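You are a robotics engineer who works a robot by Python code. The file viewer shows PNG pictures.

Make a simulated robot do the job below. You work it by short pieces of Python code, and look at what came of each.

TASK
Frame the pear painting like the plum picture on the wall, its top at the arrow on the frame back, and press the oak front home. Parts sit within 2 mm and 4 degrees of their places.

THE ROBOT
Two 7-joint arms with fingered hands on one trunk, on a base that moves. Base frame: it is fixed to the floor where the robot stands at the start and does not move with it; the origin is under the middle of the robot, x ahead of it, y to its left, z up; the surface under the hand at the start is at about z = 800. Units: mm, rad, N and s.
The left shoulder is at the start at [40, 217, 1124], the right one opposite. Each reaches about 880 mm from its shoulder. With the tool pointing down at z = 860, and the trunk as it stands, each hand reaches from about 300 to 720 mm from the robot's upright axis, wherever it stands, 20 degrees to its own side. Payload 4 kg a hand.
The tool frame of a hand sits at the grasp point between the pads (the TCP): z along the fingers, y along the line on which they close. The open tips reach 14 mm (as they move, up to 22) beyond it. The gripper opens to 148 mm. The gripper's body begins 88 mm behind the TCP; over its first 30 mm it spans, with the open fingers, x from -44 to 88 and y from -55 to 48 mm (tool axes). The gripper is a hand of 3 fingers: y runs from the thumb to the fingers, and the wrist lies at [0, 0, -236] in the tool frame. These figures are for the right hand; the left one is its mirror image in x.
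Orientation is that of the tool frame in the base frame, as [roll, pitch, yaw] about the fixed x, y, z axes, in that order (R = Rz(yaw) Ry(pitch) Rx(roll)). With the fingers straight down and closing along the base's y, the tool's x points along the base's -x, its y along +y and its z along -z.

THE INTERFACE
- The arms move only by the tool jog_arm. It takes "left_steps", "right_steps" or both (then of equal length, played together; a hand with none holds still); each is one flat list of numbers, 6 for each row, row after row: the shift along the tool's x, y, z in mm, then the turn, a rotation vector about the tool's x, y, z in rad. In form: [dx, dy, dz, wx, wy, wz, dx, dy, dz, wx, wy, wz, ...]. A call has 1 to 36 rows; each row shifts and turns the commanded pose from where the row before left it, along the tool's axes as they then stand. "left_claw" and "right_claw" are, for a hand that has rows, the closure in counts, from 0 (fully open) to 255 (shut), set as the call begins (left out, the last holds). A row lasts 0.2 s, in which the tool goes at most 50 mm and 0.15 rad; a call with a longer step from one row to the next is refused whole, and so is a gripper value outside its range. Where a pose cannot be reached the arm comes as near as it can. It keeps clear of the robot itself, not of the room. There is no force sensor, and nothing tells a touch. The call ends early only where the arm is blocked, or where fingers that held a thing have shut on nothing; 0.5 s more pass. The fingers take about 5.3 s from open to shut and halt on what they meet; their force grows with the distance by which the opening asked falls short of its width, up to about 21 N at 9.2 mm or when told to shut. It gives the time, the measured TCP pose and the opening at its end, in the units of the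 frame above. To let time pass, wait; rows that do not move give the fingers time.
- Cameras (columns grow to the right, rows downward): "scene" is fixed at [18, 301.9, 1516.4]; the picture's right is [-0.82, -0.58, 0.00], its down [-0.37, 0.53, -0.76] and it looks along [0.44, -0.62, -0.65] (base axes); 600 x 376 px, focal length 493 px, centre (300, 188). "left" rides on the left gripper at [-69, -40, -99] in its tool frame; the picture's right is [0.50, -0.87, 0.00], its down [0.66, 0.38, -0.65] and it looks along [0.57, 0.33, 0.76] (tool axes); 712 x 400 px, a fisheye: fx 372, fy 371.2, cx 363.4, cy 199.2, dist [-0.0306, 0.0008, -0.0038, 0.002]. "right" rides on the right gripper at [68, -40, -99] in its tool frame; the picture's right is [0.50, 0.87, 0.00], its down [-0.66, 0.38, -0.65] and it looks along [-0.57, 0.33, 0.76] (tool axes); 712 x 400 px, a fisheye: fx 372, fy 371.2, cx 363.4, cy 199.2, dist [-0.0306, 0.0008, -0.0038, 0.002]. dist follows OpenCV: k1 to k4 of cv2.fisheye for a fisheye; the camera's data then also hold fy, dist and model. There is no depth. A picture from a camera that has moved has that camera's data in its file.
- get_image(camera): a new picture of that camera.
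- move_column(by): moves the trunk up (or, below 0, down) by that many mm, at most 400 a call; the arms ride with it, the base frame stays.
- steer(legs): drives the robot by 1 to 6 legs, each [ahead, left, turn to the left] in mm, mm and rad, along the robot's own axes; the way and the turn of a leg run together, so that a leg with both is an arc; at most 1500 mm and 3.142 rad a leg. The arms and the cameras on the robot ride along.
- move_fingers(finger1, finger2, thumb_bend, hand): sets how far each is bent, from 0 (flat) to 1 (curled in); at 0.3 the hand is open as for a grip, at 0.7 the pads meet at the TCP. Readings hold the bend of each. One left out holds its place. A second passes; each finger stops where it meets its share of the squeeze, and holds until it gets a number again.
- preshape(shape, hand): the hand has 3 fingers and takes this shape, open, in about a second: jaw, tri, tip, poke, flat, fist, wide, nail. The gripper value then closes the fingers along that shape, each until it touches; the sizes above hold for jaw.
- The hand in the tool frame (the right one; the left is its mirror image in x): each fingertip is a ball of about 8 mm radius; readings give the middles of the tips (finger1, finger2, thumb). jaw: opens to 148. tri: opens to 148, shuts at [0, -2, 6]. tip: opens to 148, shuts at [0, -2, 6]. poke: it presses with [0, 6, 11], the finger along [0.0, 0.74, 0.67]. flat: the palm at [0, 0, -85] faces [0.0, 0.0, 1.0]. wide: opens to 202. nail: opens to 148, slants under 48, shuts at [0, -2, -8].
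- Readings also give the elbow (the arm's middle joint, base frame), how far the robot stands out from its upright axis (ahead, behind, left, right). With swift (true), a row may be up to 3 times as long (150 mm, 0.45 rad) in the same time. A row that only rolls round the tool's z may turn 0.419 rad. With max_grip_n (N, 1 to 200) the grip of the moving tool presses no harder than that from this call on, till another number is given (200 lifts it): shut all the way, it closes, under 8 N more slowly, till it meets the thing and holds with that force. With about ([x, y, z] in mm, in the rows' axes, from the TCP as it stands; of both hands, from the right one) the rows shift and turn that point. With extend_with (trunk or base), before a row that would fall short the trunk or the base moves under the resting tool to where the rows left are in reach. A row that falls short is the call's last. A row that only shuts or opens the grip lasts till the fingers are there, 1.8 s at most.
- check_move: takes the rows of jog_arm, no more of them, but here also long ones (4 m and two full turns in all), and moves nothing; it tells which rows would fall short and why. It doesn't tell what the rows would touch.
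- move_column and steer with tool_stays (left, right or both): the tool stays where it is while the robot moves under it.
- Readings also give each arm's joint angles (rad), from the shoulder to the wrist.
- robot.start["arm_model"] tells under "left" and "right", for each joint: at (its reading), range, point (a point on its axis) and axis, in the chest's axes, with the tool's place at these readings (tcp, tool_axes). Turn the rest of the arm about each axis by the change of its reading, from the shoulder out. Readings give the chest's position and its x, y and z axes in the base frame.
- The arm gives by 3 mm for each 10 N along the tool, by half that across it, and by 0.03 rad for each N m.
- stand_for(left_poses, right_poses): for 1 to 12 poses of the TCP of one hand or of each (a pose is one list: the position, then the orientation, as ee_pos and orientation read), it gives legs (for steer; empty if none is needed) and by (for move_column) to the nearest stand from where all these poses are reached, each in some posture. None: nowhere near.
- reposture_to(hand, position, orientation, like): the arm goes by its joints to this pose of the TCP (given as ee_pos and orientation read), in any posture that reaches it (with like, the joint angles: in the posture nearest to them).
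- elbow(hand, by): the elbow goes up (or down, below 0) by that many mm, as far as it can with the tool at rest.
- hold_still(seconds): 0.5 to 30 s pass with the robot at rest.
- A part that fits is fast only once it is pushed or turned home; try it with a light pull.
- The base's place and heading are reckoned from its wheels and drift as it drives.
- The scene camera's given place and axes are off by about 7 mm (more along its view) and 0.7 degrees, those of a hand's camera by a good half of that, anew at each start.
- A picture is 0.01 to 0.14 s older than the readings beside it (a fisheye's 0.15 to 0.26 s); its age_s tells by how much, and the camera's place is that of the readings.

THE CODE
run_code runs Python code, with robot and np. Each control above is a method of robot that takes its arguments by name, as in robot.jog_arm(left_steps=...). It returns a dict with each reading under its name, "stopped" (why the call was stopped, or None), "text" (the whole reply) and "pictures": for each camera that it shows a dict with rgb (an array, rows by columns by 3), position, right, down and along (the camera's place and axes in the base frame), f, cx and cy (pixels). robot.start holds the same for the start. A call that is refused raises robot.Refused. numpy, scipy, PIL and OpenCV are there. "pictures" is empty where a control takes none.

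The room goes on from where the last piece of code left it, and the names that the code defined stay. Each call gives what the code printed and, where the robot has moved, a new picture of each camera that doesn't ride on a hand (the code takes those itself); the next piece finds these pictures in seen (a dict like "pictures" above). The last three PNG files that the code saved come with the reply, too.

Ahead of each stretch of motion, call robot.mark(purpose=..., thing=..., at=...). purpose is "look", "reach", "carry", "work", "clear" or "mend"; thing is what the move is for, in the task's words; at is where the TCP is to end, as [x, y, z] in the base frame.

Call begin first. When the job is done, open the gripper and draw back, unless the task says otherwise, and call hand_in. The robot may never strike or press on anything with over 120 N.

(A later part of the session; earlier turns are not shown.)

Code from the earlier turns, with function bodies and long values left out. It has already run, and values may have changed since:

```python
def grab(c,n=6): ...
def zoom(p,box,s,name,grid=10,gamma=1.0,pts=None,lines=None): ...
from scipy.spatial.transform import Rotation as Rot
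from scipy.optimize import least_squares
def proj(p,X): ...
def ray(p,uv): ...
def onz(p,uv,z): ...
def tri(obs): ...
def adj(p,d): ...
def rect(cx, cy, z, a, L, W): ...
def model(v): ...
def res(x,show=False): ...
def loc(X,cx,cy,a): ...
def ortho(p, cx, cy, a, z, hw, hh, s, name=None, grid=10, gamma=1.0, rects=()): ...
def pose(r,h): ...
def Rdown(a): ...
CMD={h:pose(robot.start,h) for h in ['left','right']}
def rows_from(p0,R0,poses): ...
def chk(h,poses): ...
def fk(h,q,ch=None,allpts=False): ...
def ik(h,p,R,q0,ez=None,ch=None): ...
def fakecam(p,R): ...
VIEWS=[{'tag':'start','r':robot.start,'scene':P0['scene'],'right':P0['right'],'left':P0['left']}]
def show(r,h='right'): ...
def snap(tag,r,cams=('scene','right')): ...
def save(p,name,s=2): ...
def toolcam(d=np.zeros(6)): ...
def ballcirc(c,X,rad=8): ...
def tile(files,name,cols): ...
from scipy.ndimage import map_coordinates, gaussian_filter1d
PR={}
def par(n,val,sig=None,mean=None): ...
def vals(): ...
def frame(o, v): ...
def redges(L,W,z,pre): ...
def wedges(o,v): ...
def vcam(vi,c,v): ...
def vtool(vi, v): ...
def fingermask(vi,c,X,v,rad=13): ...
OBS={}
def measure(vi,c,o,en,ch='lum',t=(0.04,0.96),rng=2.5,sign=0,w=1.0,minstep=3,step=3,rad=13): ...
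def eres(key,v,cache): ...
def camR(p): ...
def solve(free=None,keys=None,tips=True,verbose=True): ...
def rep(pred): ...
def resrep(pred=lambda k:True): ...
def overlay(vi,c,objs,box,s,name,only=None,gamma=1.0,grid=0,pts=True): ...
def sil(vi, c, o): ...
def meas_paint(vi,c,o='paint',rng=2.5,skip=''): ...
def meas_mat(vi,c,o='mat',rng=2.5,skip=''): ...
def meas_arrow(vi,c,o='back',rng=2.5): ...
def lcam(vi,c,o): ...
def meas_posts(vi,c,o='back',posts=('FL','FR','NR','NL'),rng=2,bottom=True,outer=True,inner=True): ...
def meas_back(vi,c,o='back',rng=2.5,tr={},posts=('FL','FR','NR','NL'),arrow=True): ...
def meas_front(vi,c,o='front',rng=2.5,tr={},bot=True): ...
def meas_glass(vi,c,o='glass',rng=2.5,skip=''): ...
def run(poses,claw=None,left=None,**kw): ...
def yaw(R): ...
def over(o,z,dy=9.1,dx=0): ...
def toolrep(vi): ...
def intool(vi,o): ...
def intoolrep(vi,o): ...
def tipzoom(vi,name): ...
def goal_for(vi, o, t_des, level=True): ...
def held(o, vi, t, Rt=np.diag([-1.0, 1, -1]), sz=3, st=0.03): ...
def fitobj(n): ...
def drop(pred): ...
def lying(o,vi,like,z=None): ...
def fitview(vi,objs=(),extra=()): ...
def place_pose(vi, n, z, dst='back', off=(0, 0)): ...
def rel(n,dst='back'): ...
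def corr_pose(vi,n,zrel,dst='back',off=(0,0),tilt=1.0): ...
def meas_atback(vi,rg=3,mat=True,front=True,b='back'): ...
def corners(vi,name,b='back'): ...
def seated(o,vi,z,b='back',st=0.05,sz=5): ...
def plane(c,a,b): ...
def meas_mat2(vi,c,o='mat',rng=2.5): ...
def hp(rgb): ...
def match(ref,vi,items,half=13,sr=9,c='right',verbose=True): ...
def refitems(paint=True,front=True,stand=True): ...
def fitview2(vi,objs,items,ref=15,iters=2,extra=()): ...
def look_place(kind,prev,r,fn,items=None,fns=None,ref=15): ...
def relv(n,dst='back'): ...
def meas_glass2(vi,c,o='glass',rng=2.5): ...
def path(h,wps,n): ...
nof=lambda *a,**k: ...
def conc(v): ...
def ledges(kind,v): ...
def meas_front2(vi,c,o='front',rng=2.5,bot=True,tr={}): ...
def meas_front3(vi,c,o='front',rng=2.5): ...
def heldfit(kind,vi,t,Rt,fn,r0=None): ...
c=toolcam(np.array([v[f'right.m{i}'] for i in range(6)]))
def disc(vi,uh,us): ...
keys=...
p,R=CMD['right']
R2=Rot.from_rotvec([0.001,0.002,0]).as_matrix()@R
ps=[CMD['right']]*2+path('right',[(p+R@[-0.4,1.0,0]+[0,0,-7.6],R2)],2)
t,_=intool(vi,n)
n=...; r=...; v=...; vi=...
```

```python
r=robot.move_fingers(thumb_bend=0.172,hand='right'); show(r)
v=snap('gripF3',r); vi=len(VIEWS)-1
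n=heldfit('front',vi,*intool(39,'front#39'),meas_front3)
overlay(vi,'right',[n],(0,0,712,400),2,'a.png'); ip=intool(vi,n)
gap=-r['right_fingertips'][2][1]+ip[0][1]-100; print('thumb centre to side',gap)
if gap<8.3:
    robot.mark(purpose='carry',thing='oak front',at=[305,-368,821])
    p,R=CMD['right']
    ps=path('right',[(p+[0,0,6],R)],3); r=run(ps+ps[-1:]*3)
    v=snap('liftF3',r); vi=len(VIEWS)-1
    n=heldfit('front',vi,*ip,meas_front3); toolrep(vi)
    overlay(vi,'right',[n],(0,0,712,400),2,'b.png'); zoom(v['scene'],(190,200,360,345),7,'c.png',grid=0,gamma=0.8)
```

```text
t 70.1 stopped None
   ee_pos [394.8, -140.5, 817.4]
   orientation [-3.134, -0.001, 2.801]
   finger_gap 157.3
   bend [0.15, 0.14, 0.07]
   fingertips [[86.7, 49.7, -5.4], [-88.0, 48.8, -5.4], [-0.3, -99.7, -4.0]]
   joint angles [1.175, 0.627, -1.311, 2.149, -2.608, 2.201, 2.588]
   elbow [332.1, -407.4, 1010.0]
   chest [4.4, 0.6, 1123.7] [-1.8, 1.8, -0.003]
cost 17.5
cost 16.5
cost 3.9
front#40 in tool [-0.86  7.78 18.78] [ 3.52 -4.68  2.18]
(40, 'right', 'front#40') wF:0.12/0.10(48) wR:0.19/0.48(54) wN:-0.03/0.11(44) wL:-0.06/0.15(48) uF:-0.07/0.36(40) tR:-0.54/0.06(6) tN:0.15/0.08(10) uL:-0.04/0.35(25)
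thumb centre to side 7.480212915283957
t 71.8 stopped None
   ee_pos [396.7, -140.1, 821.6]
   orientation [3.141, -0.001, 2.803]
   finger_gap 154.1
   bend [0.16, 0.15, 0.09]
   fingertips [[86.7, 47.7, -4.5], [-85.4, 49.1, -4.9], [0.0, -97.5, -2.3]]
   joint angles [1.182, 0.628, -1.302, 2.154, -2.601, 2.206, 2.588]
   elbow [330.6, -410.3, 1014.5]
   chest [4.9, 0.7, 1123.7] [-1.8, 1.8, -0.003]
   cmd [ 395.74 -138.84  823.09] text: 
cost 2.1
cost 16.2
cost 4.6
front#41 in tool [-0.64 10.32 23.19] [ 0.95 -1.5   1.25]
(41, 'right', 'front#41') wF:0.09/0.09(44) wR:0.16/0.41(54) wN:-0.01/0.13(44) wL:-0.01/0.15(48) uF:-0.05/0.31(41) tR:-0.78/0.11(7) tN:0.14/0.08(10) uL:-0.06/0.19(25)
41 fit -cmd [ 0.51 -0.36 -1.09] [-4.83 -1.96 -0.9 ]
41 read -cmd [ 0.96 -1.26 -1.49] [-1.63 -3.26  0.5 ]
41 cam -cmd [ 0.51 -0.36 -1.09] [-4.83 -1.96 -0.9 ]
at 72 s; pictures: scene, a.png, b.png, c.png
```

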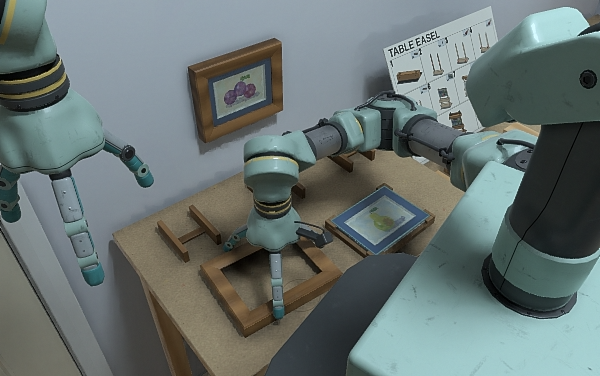

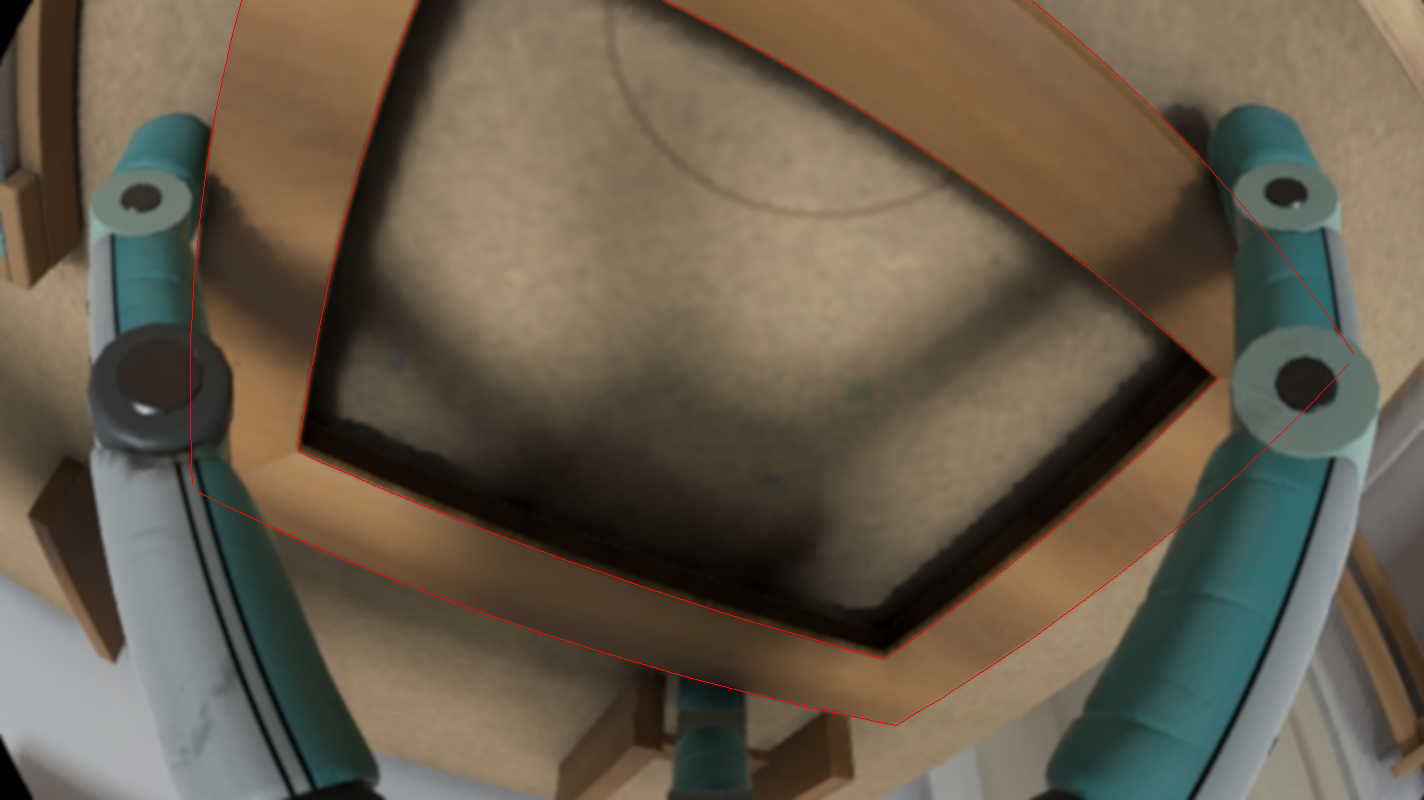

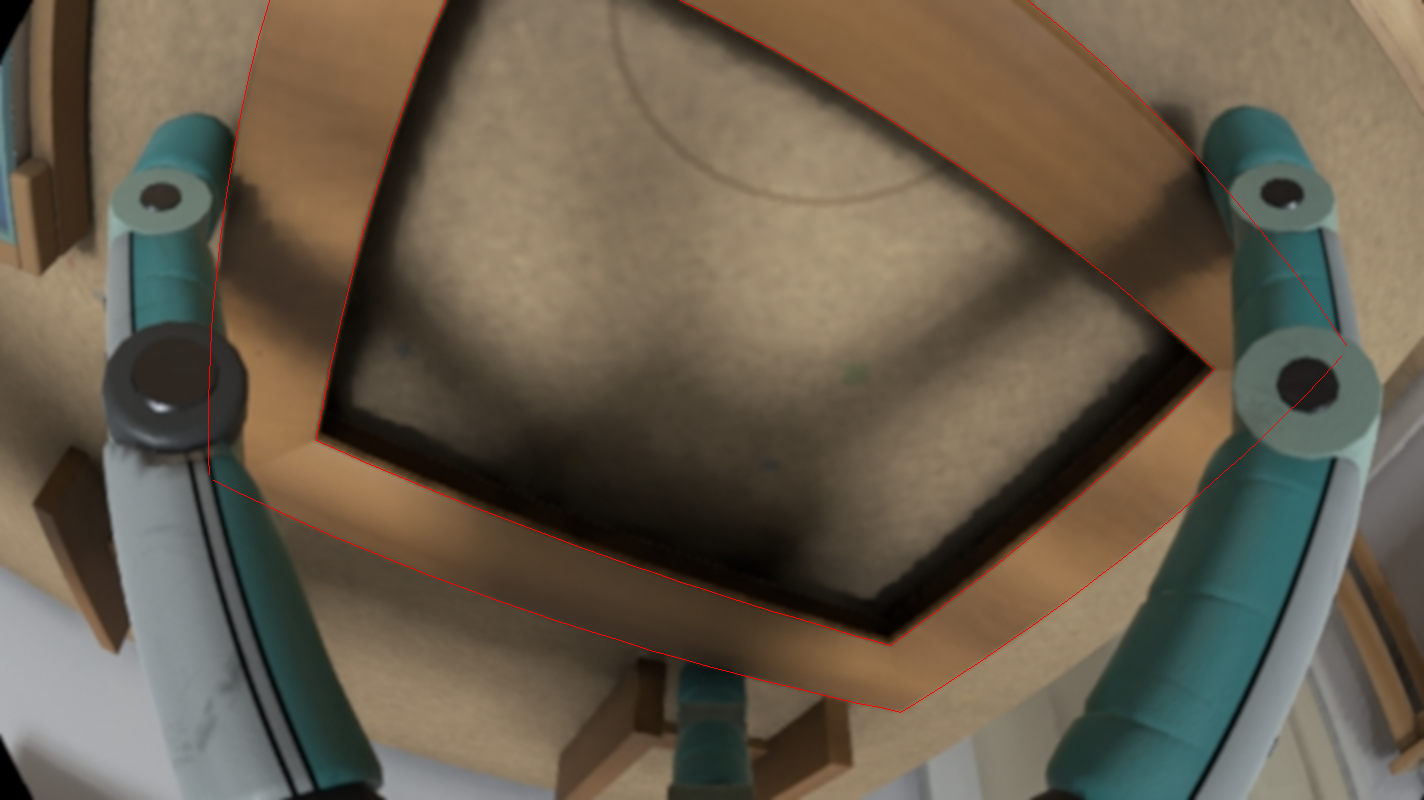

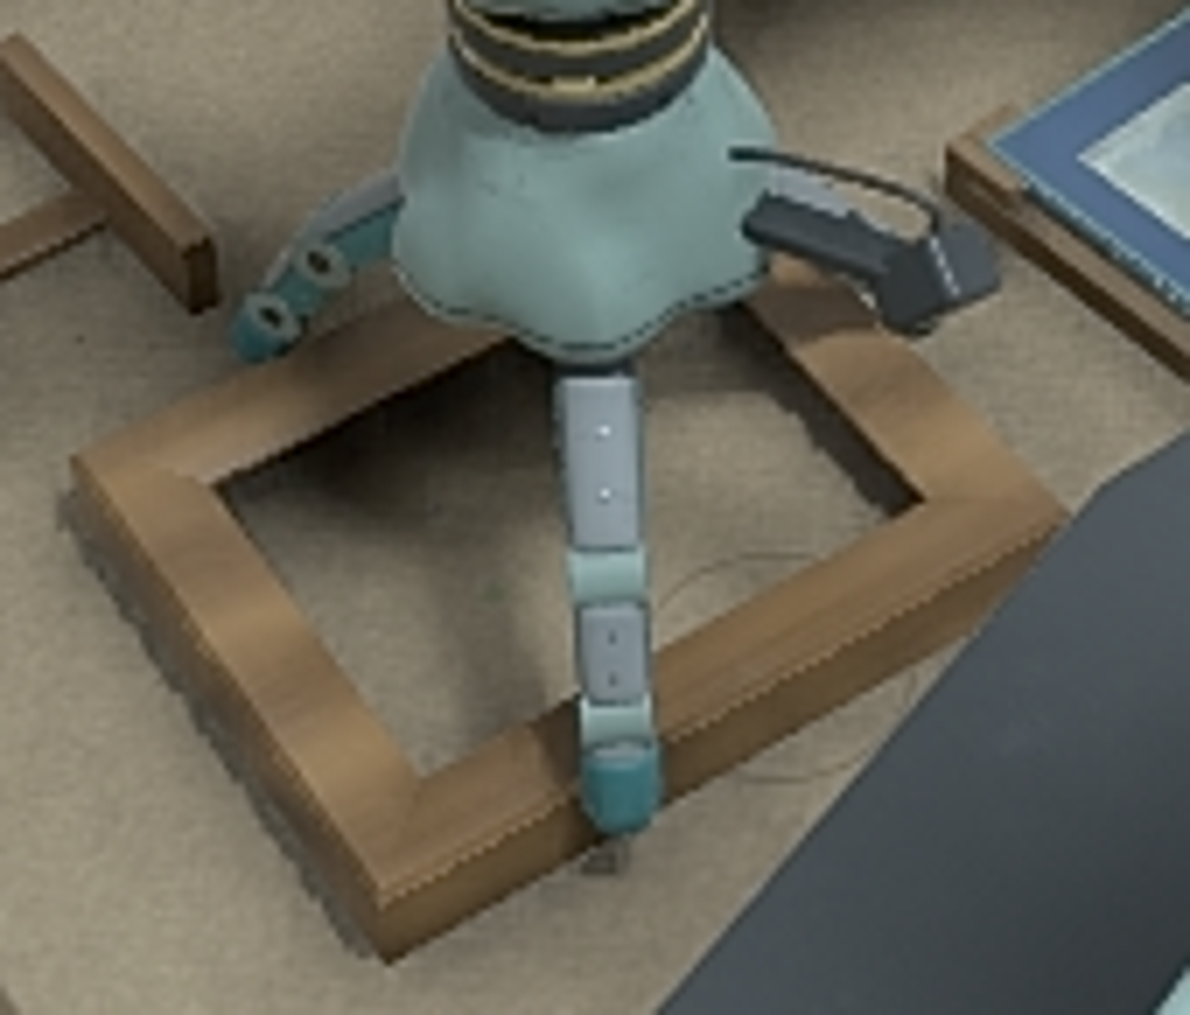

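```python
v=vals(); c=toolcam(np.array([v[f'right.m{i}'] for i in range(6)]))
for vi_,uv in [(35,(57.5,100)),(37,(62.5,99.5)),(40,(70,98.5)),(41,(80,98)),(10,(129,102)),(27,(146,107)),(0,(124.5,100))]:
    d=ray(c,[uv]); t=np.array(VIEWS[vi_]['r']['right_fingertips'][2]); o=[]
    for off in(8,10.5):
        X=c['position']+d[0]*((off-c['position'][0])/d[0,0]); o.append((round(np.degrees(np.arctan2(-(t[1]-X[1]),t[2]-X[2])),1),round(np.hypot(t[1]-X[1],t[2]-X[2]),1)))
    print(vi_,t,o)
# rebate: foot of the inner wall on the table, view 38
n='front#38'; po,Ro=frame(n,v); cam=vcam(38,'right',v); img=VIEWS[38]['right']['rgb']; g=np.log(img[...,0]+3)-np.log(img[...,2]+3)
for name,fn,rg in [('far',lambda s,t:[s,t,0],np.arange(62,76,0.5)),('left',lambda s,t:[t*0.6,s,0],np.arange(82,96,0.5))]:
    pr=[]
    for s in rg:
        uv=proj(cam,po+np.array([fn(s,t) for t in np.linspace(-60,60,80)])@Ro.T); pr.append([map_coordinates(g,[uv[:,1],uv[:,0]],order=1).mean(),map_coordinates(img.mean(2),[uv[:,1],uv[:,0]],order=1).mean()])
    print(name,[(float(s),round(a,2),round(b,1)) for s,(a,b) in zip(rg,np.array(pr,float).tolist())])
n=lying('front',41,'front#41'); PR.pop('front#41.z'); PR.pop('front#41.rx'); PR.pop('front#41.ry')
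drop(lambda k:k[0] in(37,38,39,40))
for rg in(4,2): meas_front3(41,'right',n,rng=rg); fitview(41,[n])
rep(lambda k:k.startswith(n+'.'))
def barpose(o,z,du=60):
    v=vals(); a=v[o+'.a']; return np.array([v[o+'.x']+du*np.cos(a),v[o+'.y']+du*np.sin(a),z]),Rdown(a+np.pi/2)
p,R=CMD['right']
chk('right',[(p+[0,0,30],R),barpose(n,852),barpose(n,824),barpose(n,865),barpose('back',865),barpose('back',832)])
```

```text
35 [   0.1 -100.3   -6.1] [(np.float64(14.3), np.float64(20.7)), (np.float64(17.9), np.float64(24.0))]
37 [ -0.5 -96.7  -5.6] [(np.float64(7.8), np.float64(19.7)), (np.float64(12.4), np.float64(22.9))]
40 [ -0.3 -99.7  -4. ] [(np.float64(20.6), np.float64(20.8)), (np.float64(23.0), np.float64(24.3))]
41 [  0.  -97.5  -2.3] [(np.float64(21.5), np.float64(20.6)), (np.float64(23.5), np.float64(24.2))]
10 [ -0.7 -77.4   6.6] [(np.float64(2.4), np.float64(20.9)), (np.float64(5.7), np.float64(24.2))]
27 [ -0.2 -68.6   7.1] [(np.float64(-7.0), np.float64(20.5)), (np.float64(-2.8), np.float64(23.6))]
0 [  0.  -81.8   6. ] [(np.float64(10.2), np.float64(20.6)), (np.float64(12.6), np.float64(24.1))]
far [(62.0, 0.48, 22.6), (62.5, 0.48, 20.8), (63.0, 0.48, 18.9), (63.5, 0.49, 17.2), (64.0, 0.49, 15.8), (64.5, 0.49, 14.7), (65.0, 0.5, 13.8), (65.5, 0.5, 13.1), (66.0, 0.51, 12.4), (66.5, 0.52, 11.8), (67.0, 0.54, 11.2), (67.5, 0.58, 10.7), (68.0, 0.61, 10.8), (68.5, 0.63, 11.4), (69.0, 0.65, 12.1), (69.5, 0.68, 12.4), (70.0, 0.75, 12.1), (70.5, 0.83, 11.3), (71.0, 0.9, 10.5), (71.5, 0.95, 10.1), (72.0, 0.97, 9.9), (72.5, 0.97, 10.0), (73.0, 0.97, 10.0), (73.5, 0.97, 10.1), (74.0, 0.97, 10.1), (74.5, 0.97, 10.1), (75.0, 0.97, 10.2), (75.5, 0.98, 10.2)]
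left [(82.0, 0.34, 24.7), (82.5, 0.36, 23.1), (83.0, 0.39, 21.6), (83.5, 0.41, 20.0), (84.0, 0.43, 18.5), (84.5, 0.45, 17.1), (85.0, 0.47, 15.7), (85.5, 0.49, 14.4), (86.0, 0.5, 13.2), (86.5, 0.52, 12.3), (87.0, 0.54, 11.6), (87.5, 0.57, 11.2), (88.0, 0.61, 11.4), (88.5, 0.64, 12.2), (89.0, 0.68, 13.1), (89.5, 0.74, 13.5), (90.0, 0.81, 13.4), (90.5, 0.89, 12.9), (91.0, 0.95, 12.5), (91.5, 0.99, 12.3), (92.0, 1.01, 12.3), (92.5, 1.01, 12.4), (93.0, 1.02, 12.5), (93.5, 1.02, 12.7), (94.0, 1.02, 12.9), (94.5, 1.03, 13.0), (95.0, 1.05, 13.1), (95.5, 1.1, 13.0)]
cost 15.5
cost 3.9
front#41.x=400.20±0.63, front#41.y=-129.65±0.67, front#41.a=-0.3382±0.0031
every row is in reach
right fingertips at the last pose, as now bent (base frame): [[301.0, -449.0, 835.0], [336.0, -281.0, 835.0], [461.0, -396.0, 833.0]]
at 72 s; pictures: scene
```

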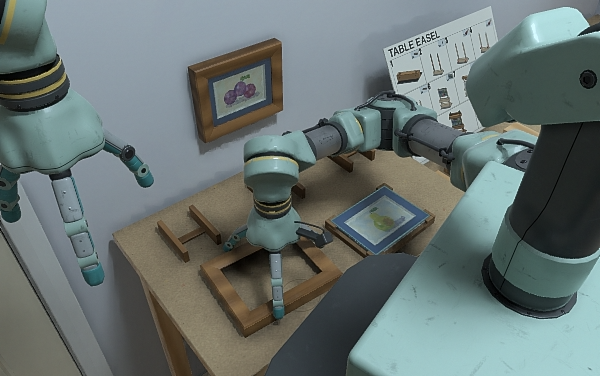

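```python
F0='front#41'
robot.mark(purpose='mend',thing='oak front',at=barpose(F0,824)[0].round(1).tolist())
p,R=CMD['right']
r=run([CMD['right']]+path('right',[(p+[3,-1,24],Rot.from_rotvec([0,0,0.03]).as_matrix()@R)],3),claw=8)
pt,Rt=barpose(F0,853)
ps=path('right',[(pt,Rt)],20); r=run(ps+ps[-1:]*3,claw=176)
if r['right_finger_gap']>67:
    r=robot.hold_still(seconds=float(max(0.5,(r['right_finger_gap']-62)/28+0.3))); show(r)
v=snap('hoverBar',r); vi=len(VIEWS)-1; print(vi); vcam(vi,'right',vals())
overlay(vi,'right',[F0],(0,0,712,400),2,'a.png',only=lambda e:e[0] in 'wt')
zoom(v['scene'],(190,160,360,345),6,'c.png',grid=0,gamma=0.8)
```

```text
t 74.1 stopped None
   ee_pos [398.7, -140.2, 845.6]
   orientation [-3.14, -0.003, 2.833]
   finger_gap 194.3
   bend [0.08, 0.08, 0.04]
   fingertips [[92.9, 52.9, -8.4], [-92.6, 52.5, -10.0], [0.1, -106.1, -11.2]]
   joint angles [1.236, 0.628, -1.288, 2.157, -2.553, 2.236, 2.55]
   elbow [336.6, -405.2, 1029.8]
   chest [4.9, 0.7, 1123.7] [-1.8, 1.8, -0.003]
   cmd [ 398.74 -139.84  847.09] text: 
t 78.8 stopped None
   ee_pos [456.4, -150.6, 851.7]
   orientation [3.137, -0.003, -1.911]
   finger_gap 63.0
   bend [0.53, 0.54, 0.53]
   fingertips [[33.7, 19.0, 5.6], [-33.3, 18.5, 6.2], [0.0, -39.0, 5.8]]
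   joint angles [1.482, 0.637, -1.562, 1.939, -2.258, 1.888, 1.037]
   elbow [346.3, -410.9, 1097.7]
   chest [5.2, 0.6, 1123.7] [-1.8, 1.8, -0.003]
   cmd [ 456.8  -149.56  853.  ] text: 
42
at 79 s; pictures: scene, a.png, c.png
```

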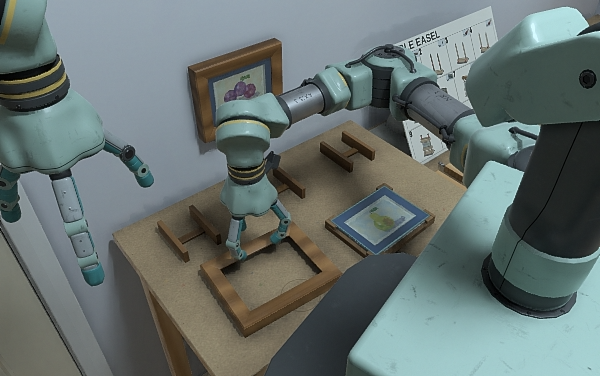

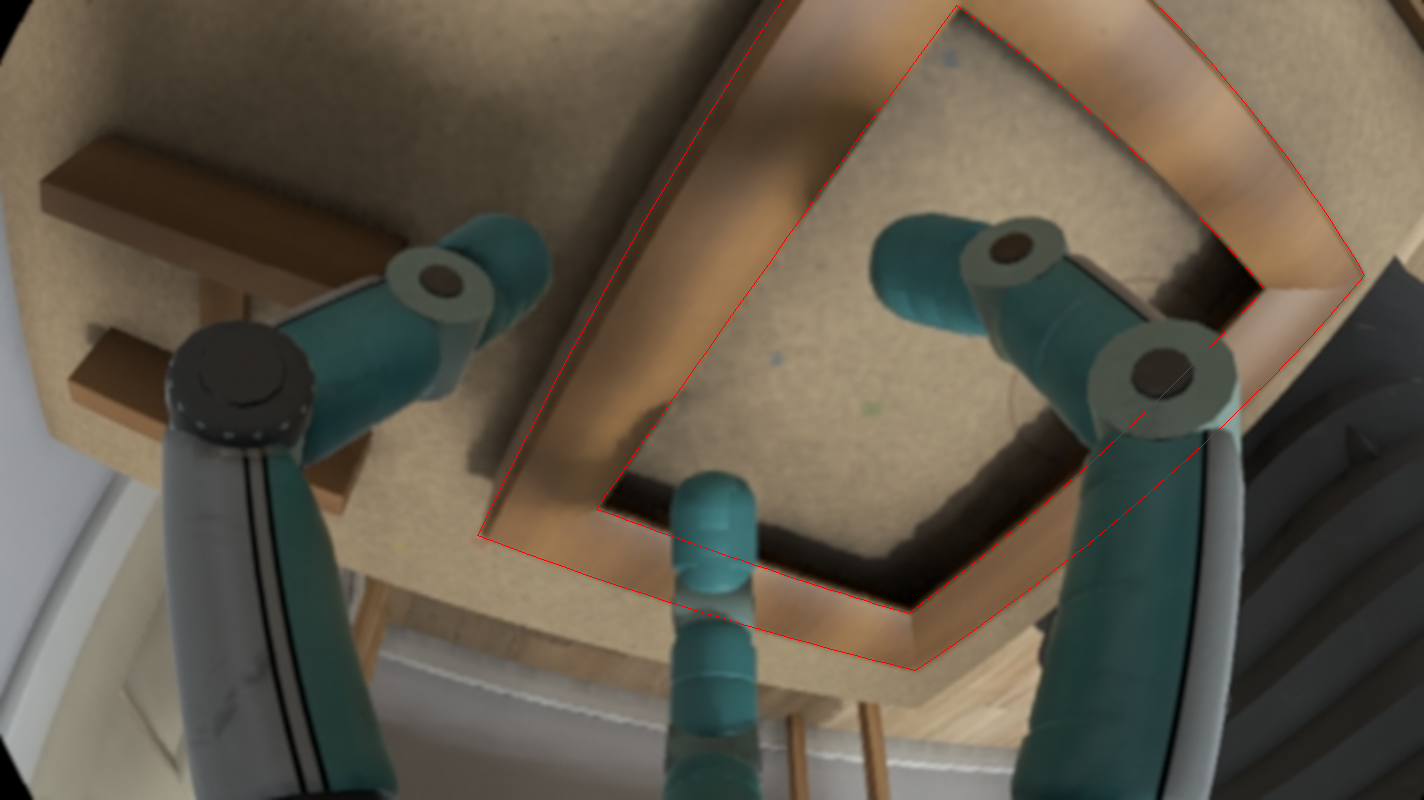

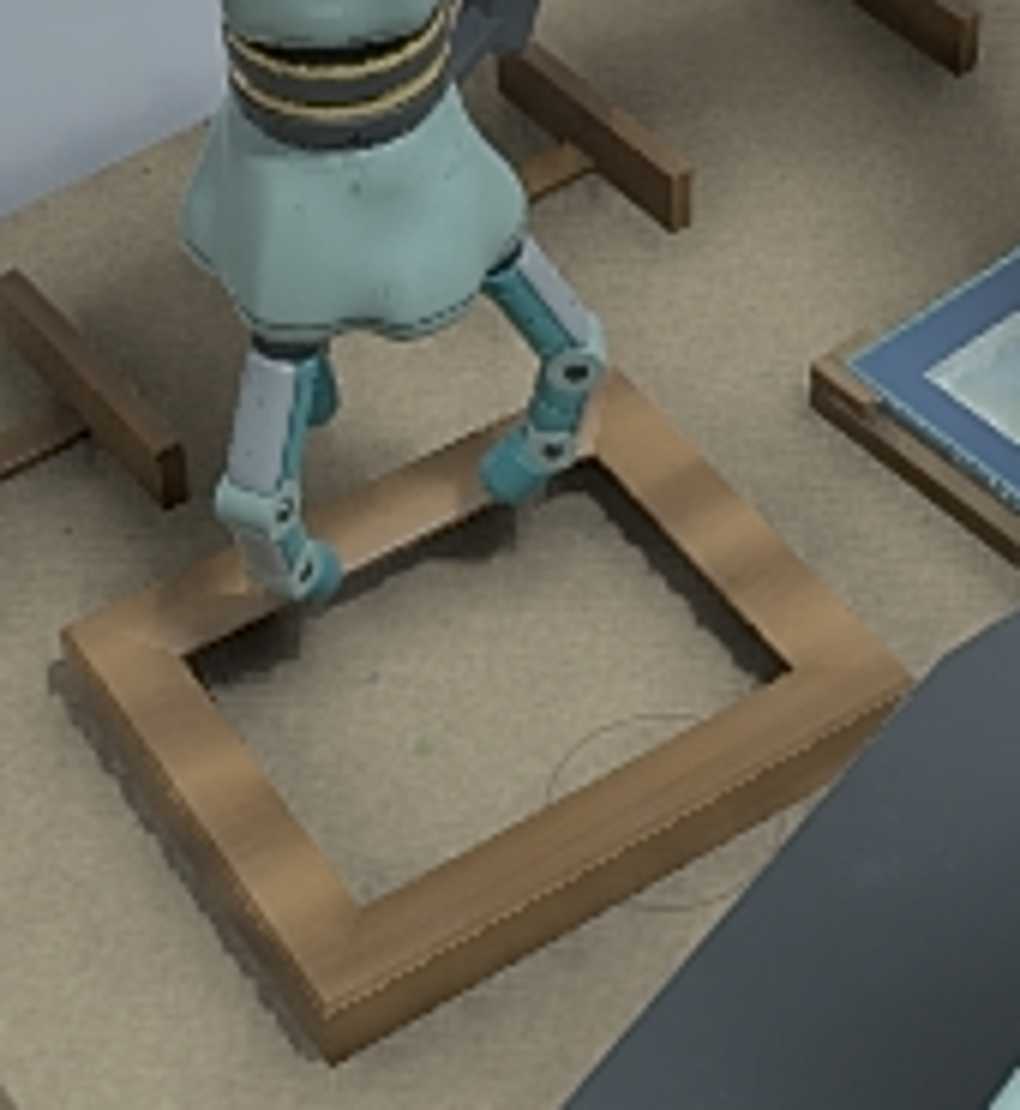

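```python
def meas_front4(vi,c,o,rng=2.5):
    if c=='scene':
        for n in 'FRNL': measure(vi,c,o,'w'+n,'red',t=(0.06,0.94),rng=min(rng,2),sign=-1,w=0.8)
        return
    meas_front2(vi,c,o,rng,bot=False)
    for n in 'NL': measure(vi,c,o,'w'+n,'lum',t=(0.06,0.94),rng=rng,sign=-1,w=0.7,rad=15)
RB=Rdown(np.pi/2).T
def intoolrep(vi,o):
    t,R=intool(vi,o); R0=RB if abs(R[0,0])<0.7 else np.diag([-1.,1,-1]); print(o,'in tool',t,1000*Rot.from_matrix(R0.T@R).as_rotvec())
vi=42; F1=lying('front',vi,F0)
for rg in(4,2): meas_front4(vi,'right',F1,rg); meas_front4(vi,'scene',F1,rg); fitview(vi,[F1])
resrep(lambda k:k[0]==vi); toolrep(vi); intoolrep(vi,F1); rep(lambda k:k.startswith(F1+'.'))
def goal_bar(vi,o,t_des):
    v=vals(); p,R=vtool(vi,v); pc,Rc=VIEWS[vi]['cmd']['right']; po,Ro=frame(o,v)
    Rd=Rdown(v[o+'.a']+np.pi/2); pd=po-Rd@np.array(t_des,float)
    return pc+(pd-p),Rd@R.T@Rc
g=goal_bar(vi,F1,[-0.3,60,24.0]); print(g[0])
ps=path('right',[g],5); r=run(ps+ps[-1:]*2)
v=snap('downBar',r); vi=len(VIEWS)-1; vcam(vi,'right',vals())
for i in range(6): PR[f'v{vi}right.{i}'][2]*=2
for rg in(9,4,2): meas_front4(vi,'right',F1,rg); fitview(vi)
resrep(lambda k:k[0]==vi); toolrep(vi); intoolrep(vi,F1)
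t,_=intool(vi,F1); n=F1
if abs(t[0])<3 and abs(t[1]-60)<2.5 and abs(t[2]-24)<1.1:
    r=run([CMD['right']]*5,claw=255,max_grip_n=20)
    v=snap('gripBar',r); vi=len(VIEWS)-1
    n=heldfit('front',vi,t,RB,meas_front4); toolrep(vi)
overlay(vi,'right',[n],(0,0,712,400),2,'a.png'); zoom(v['scene'],(190,160,360,345),6,'c.png',grid=0,gamma=0.8)
```

```text
cost 7.4
cost 7.1
(42, 'right', 'front#42') wF:-0.02/0.37(56) wR:0.05/0.08(60) wN:0.02/0.51(10) tR:-0.15/0.12(39) uN:0.14/0.21(20) uL:0.19/0.17(38) wL:-0.16/0.10(23)
(42, 'scene', 'front#42') wF:-0.35/0.40(12) wR:-0.09/0.10(14) wN:-0.15/0.09(24) wL:-0.06/0.05(15)
42 fit -cmd [ 0.14 -0.8  -1.49] [ 1.63  3.51 -1.39]
42 read -cmd [-0.4  -1.04 -1.3 ] [-1.3   5.33 -2.  ]
42 cam -cmd [ 0.27 -1.06 -1.54] [ 1.18  4.08 -1.86]
front#42 in tool [-0.51 60.9  53.42] [-0.38 -3.86  1.5 ]
front#42.x=399.50±0.26, front#42.y=-129.51±0.23, front#42.a=-0.3381±0.0026
[ 455.86 -148.89  823.81]
t 80.3 stopped None
   ee_pos [456.0, -150.0, 824.1]
   orientation [-3.136, 0.001, -1.912]
   finger_gap 63.0
   bend [0.53, 0.54, 0.53]
   fingertips [[33.7, 19.0, 5.6], [-33.3, 18.5, 6.2], [0.0, -39.0, 5.8]]
   joint angles [1.426, 0.635, -1.581, 1.939, -2.309, 1.843, 1.065]
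   elbow [350.2, -410.1, 1079.3]
   chest [5.2, 0.6, 1123.7] [-1.8, 1.8, -0.003]
   cmd [ 455.86 -148.89  823.81] text: 
cost 3.8
cost 2.2
cost 2.2
(43, 'right', 'front#42') wF:0.02/0.21(48) wR:0.08/0.15(60) wN:0.10/0.33(14) wL:-0.06/0.10(24) tR:-0.25/0.11(40) uN:-0.03/0.17(24) uL:0.04/0.16(38)
43 fit -cmd [ 0.17 -0.84  0.14] [ 0.31 -3.3  -2.5 ]
43 read -cmd [ 0.14 -1.11  0.29] [ 0.72 -2.1  -4.5 ]
43 cam -cmd [ 0.35 -0.33 -0.76] [-0.16 -3.77 -3.48]
front#42 in tool [-0.24 60.21 25.21] [-1.    6.86  1.11]
at 80 s; pictures: scene, a.png, c.png
```

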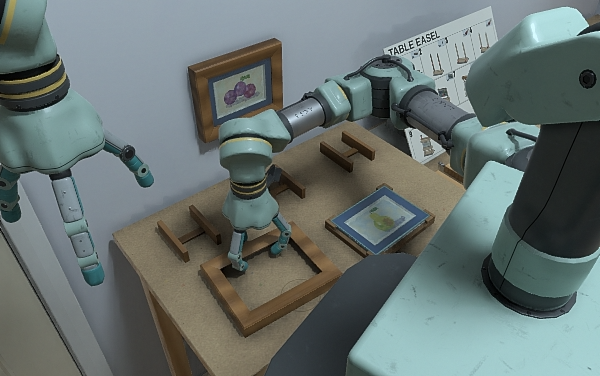

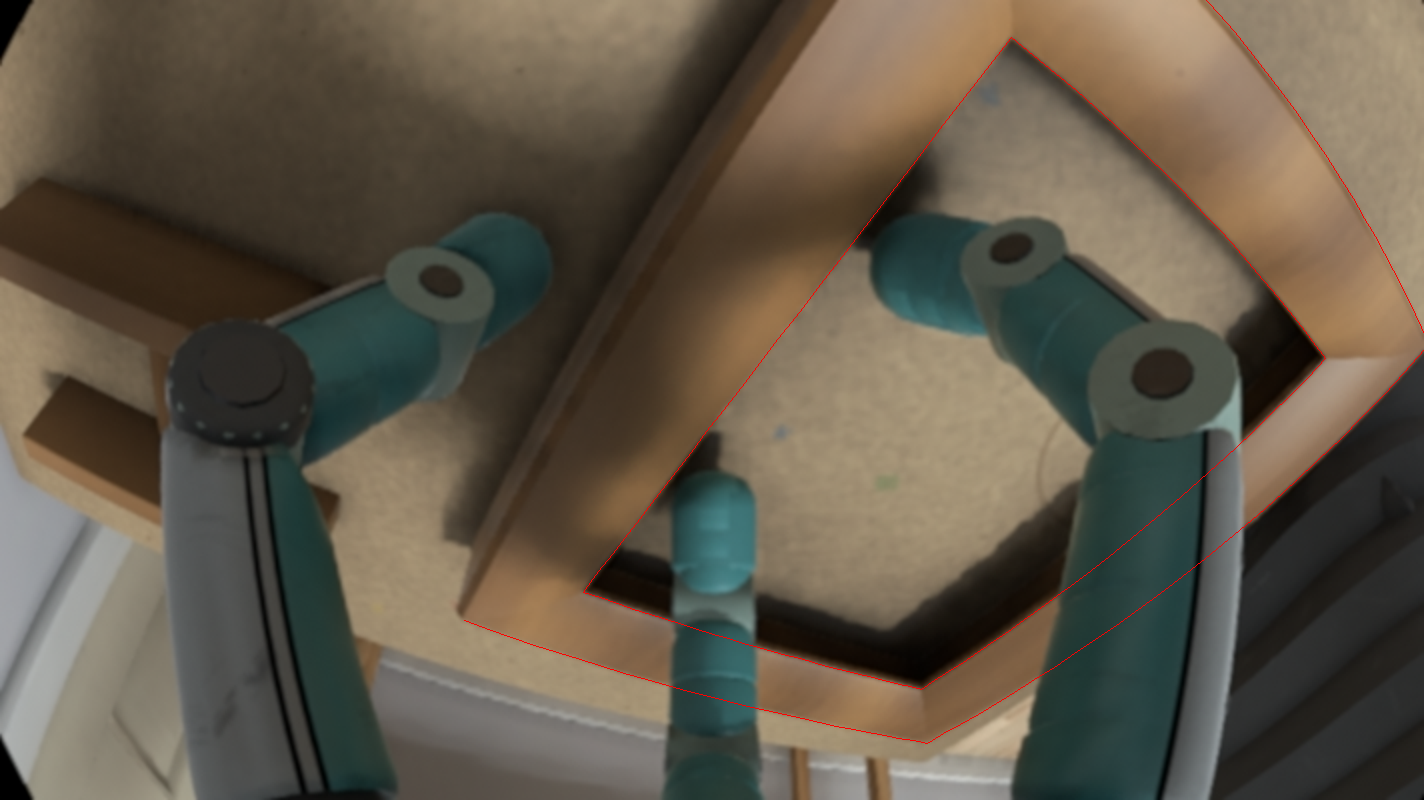

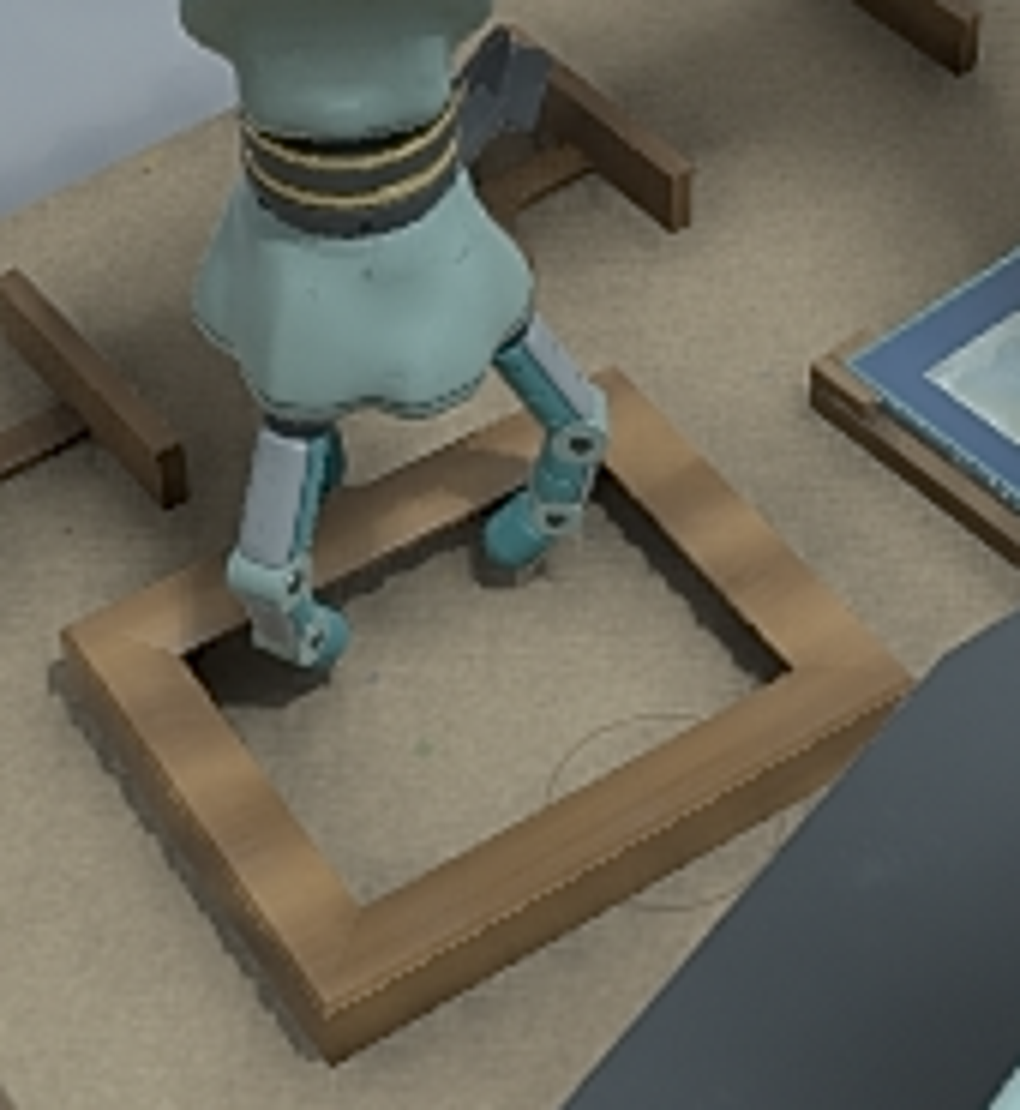

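```python
p,R=CMD['right']
r=run([(p+[0,0,-1.8],R)]*9,claw=255,max_grip_n=20)
v=snap('gripBar',r); vi=len(VIEWS)-1
n=heldfit('front',vi,np.array([-0.2,60.2,23.5]),RB,meas_front4); toolrep(vi)
overlay(vi,'right',[n],(0,0,712,400),2,'a.png'); zoom(v['scene'],(190,160,360,345),6,'c.png',grid=0,gamma=0.8)
```

```text
t 82.7 stopped None
   ee_pos [456.8, -148.9, 821.3]
   orientation [-3.134, 0.001, -1.912]
   finger_gap 21.6
   bend [0.67, 0.68, 0.59]
   fingertips [[11.2, 7.7, 7.3], [-9.6, 6.7, 7.2], [-0.1, -30.1, 5.9]]
   joint angles [1.421, 0.634, -1.581, 1.936, -2.313, 1.84, 1.068]
   elbow [348.0, -410.0, 1077.0]
   chest [5.1, 0.6, 1123.7] [-1.8, 1.8, -0.003]
   cmd [ 455.86 -148.89  822.01] text: 
cost 5.2
cost 2.3
cost 1.6
front#44 in tool [ 0.91 57.94 21.84] [-0.59  8.97 -6.31]
(44, 'right', 'front#44') wF:0.05/0.26(29) wR:0.04/0.15(60) wN:0.06/0.05(23) wL:-0.04/0.07(20) tR:-0.22/0.11(35) uN:0.00/0.25(28) uL:0.00/0.16(34)
44 fit -cmd [-0.16  0.03 -0.26] [-0.29 -3.24 -1.49]
44 read -cmd [ 0.94 -0.01 -0.71] [ 0.06 -3.98 -4.5 ]
44 cam -cmd [-0.16  0.03 -0.26] [-0.29 -3.24 -1.49]
at 83 s; pictures: scene, a.png, c.png
```

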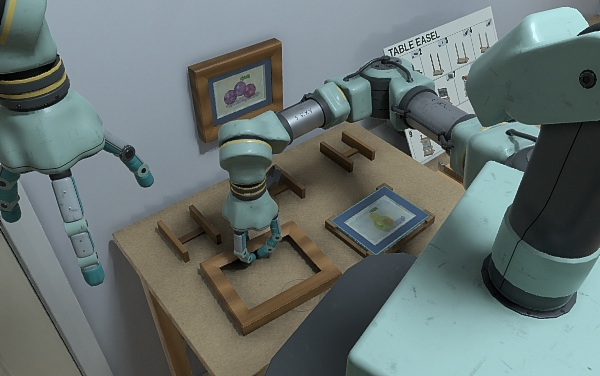

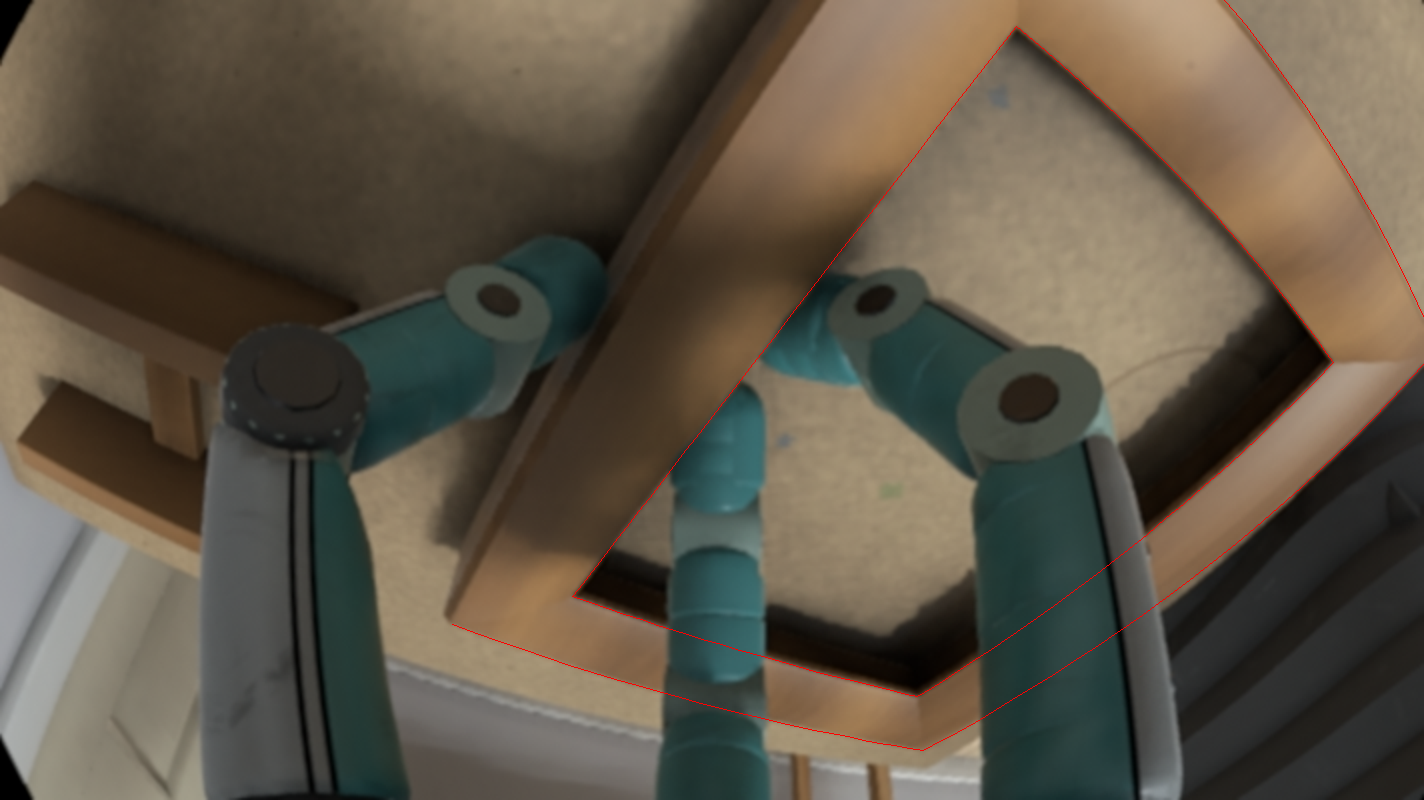

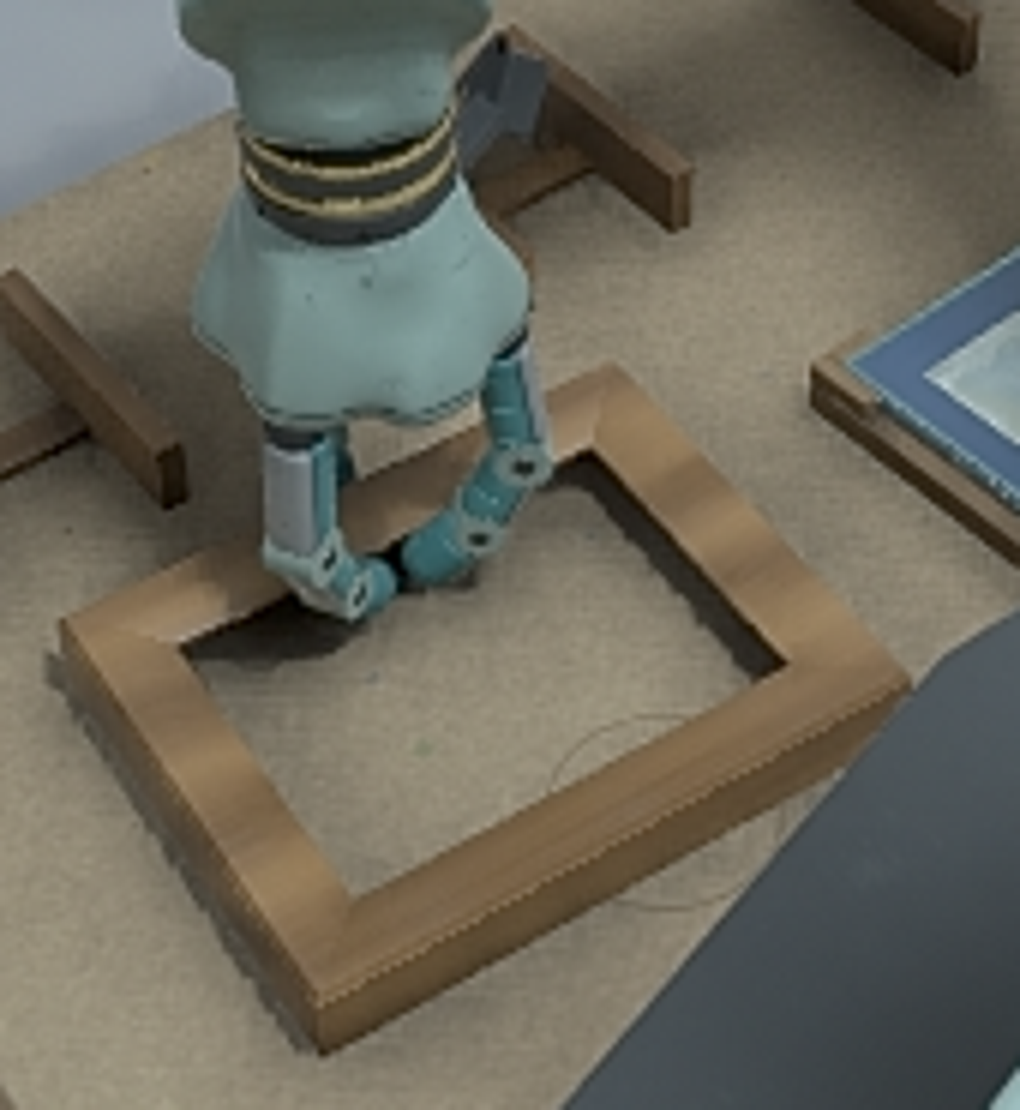

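```python
robot.mark(purpose='carry',thing='oak front',at=barpose('back',834,58)[0].round(1).tolist())
p,R=CMD['right']
ps=path('right',[(p+[0,0,8],R)],3); r=run(ps+ps[-1:]*3)
v=snap('liftBar',r); vi=len(VIEWS)-1
n=heldfit('front',vi,*intool(44,'front#44'),meas_front4); toolrep(vi); rep(lambda k:k.startswith(n+'.'))
overlay(vi,'right',[n],(0,0,712,400),2,'a.png'); overlay(vi,'scene',[n],(190,160,360,345),6,'c.png',only=lambda e:e[0]=='w',gamma=0.8)
```

```text
t 84.1 stopped None
   ee_pos [456.5, -148.7, 829.4]
   orientation [-3.134, 0.001, -1.912]
   finger_gap 19.1
   bend [0.71, 0.72, 0.6]
   fingertips [[5.8, 1.2, 3.8], [-4.1, 1.4, 4.6], [0.0, -23.8, 4.0]]
   joint angles [1.438, 0.634, -1.576, 1.941, -2.302, 1.852, 1.063]
   elbow [350.0, -407.1, 1082.7]
   chest [5.2, 0.6, 1123.7] [-1.8, 1.8, -0.003]
   cmd [ 455.86 -148.89  830.01] text: 
cost 54.0
cost 25.4
cost 15.4
front#45 in tool [ 3.06 61.96 23.59] [  8.22 -60.91  21.21]
(45, 'right', 'front#45') wR:-0.00/0.15(60) wL:-0.08/1.16(6) wF:0.19/0.91(16) uN:-1.23/0.94(25) wN:0.45/0.96(12)
45 fit -cmd [ 1.34 -0.53 -0.68] [-0.33 -4.59 -3.62]
45 read -cmd [ 0.64  0.19 -0.61] [ 0.06 -3.98 -4.5 ]
45 cam -cmd [ 1.34 -0.53 -0.68] [-0.33 -4.59 -3.62]
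front#45.x=397.96±0.81, front#45.y=-131.67±0.39, front#45.z=805.22±0.69, front#45.rx=0.0082±0.0085, front#45.ry=-0.0693±0.0081, front#45.a=-0.3194±0.0030
at 84 s; pictures: scene, a.png, c.png
```

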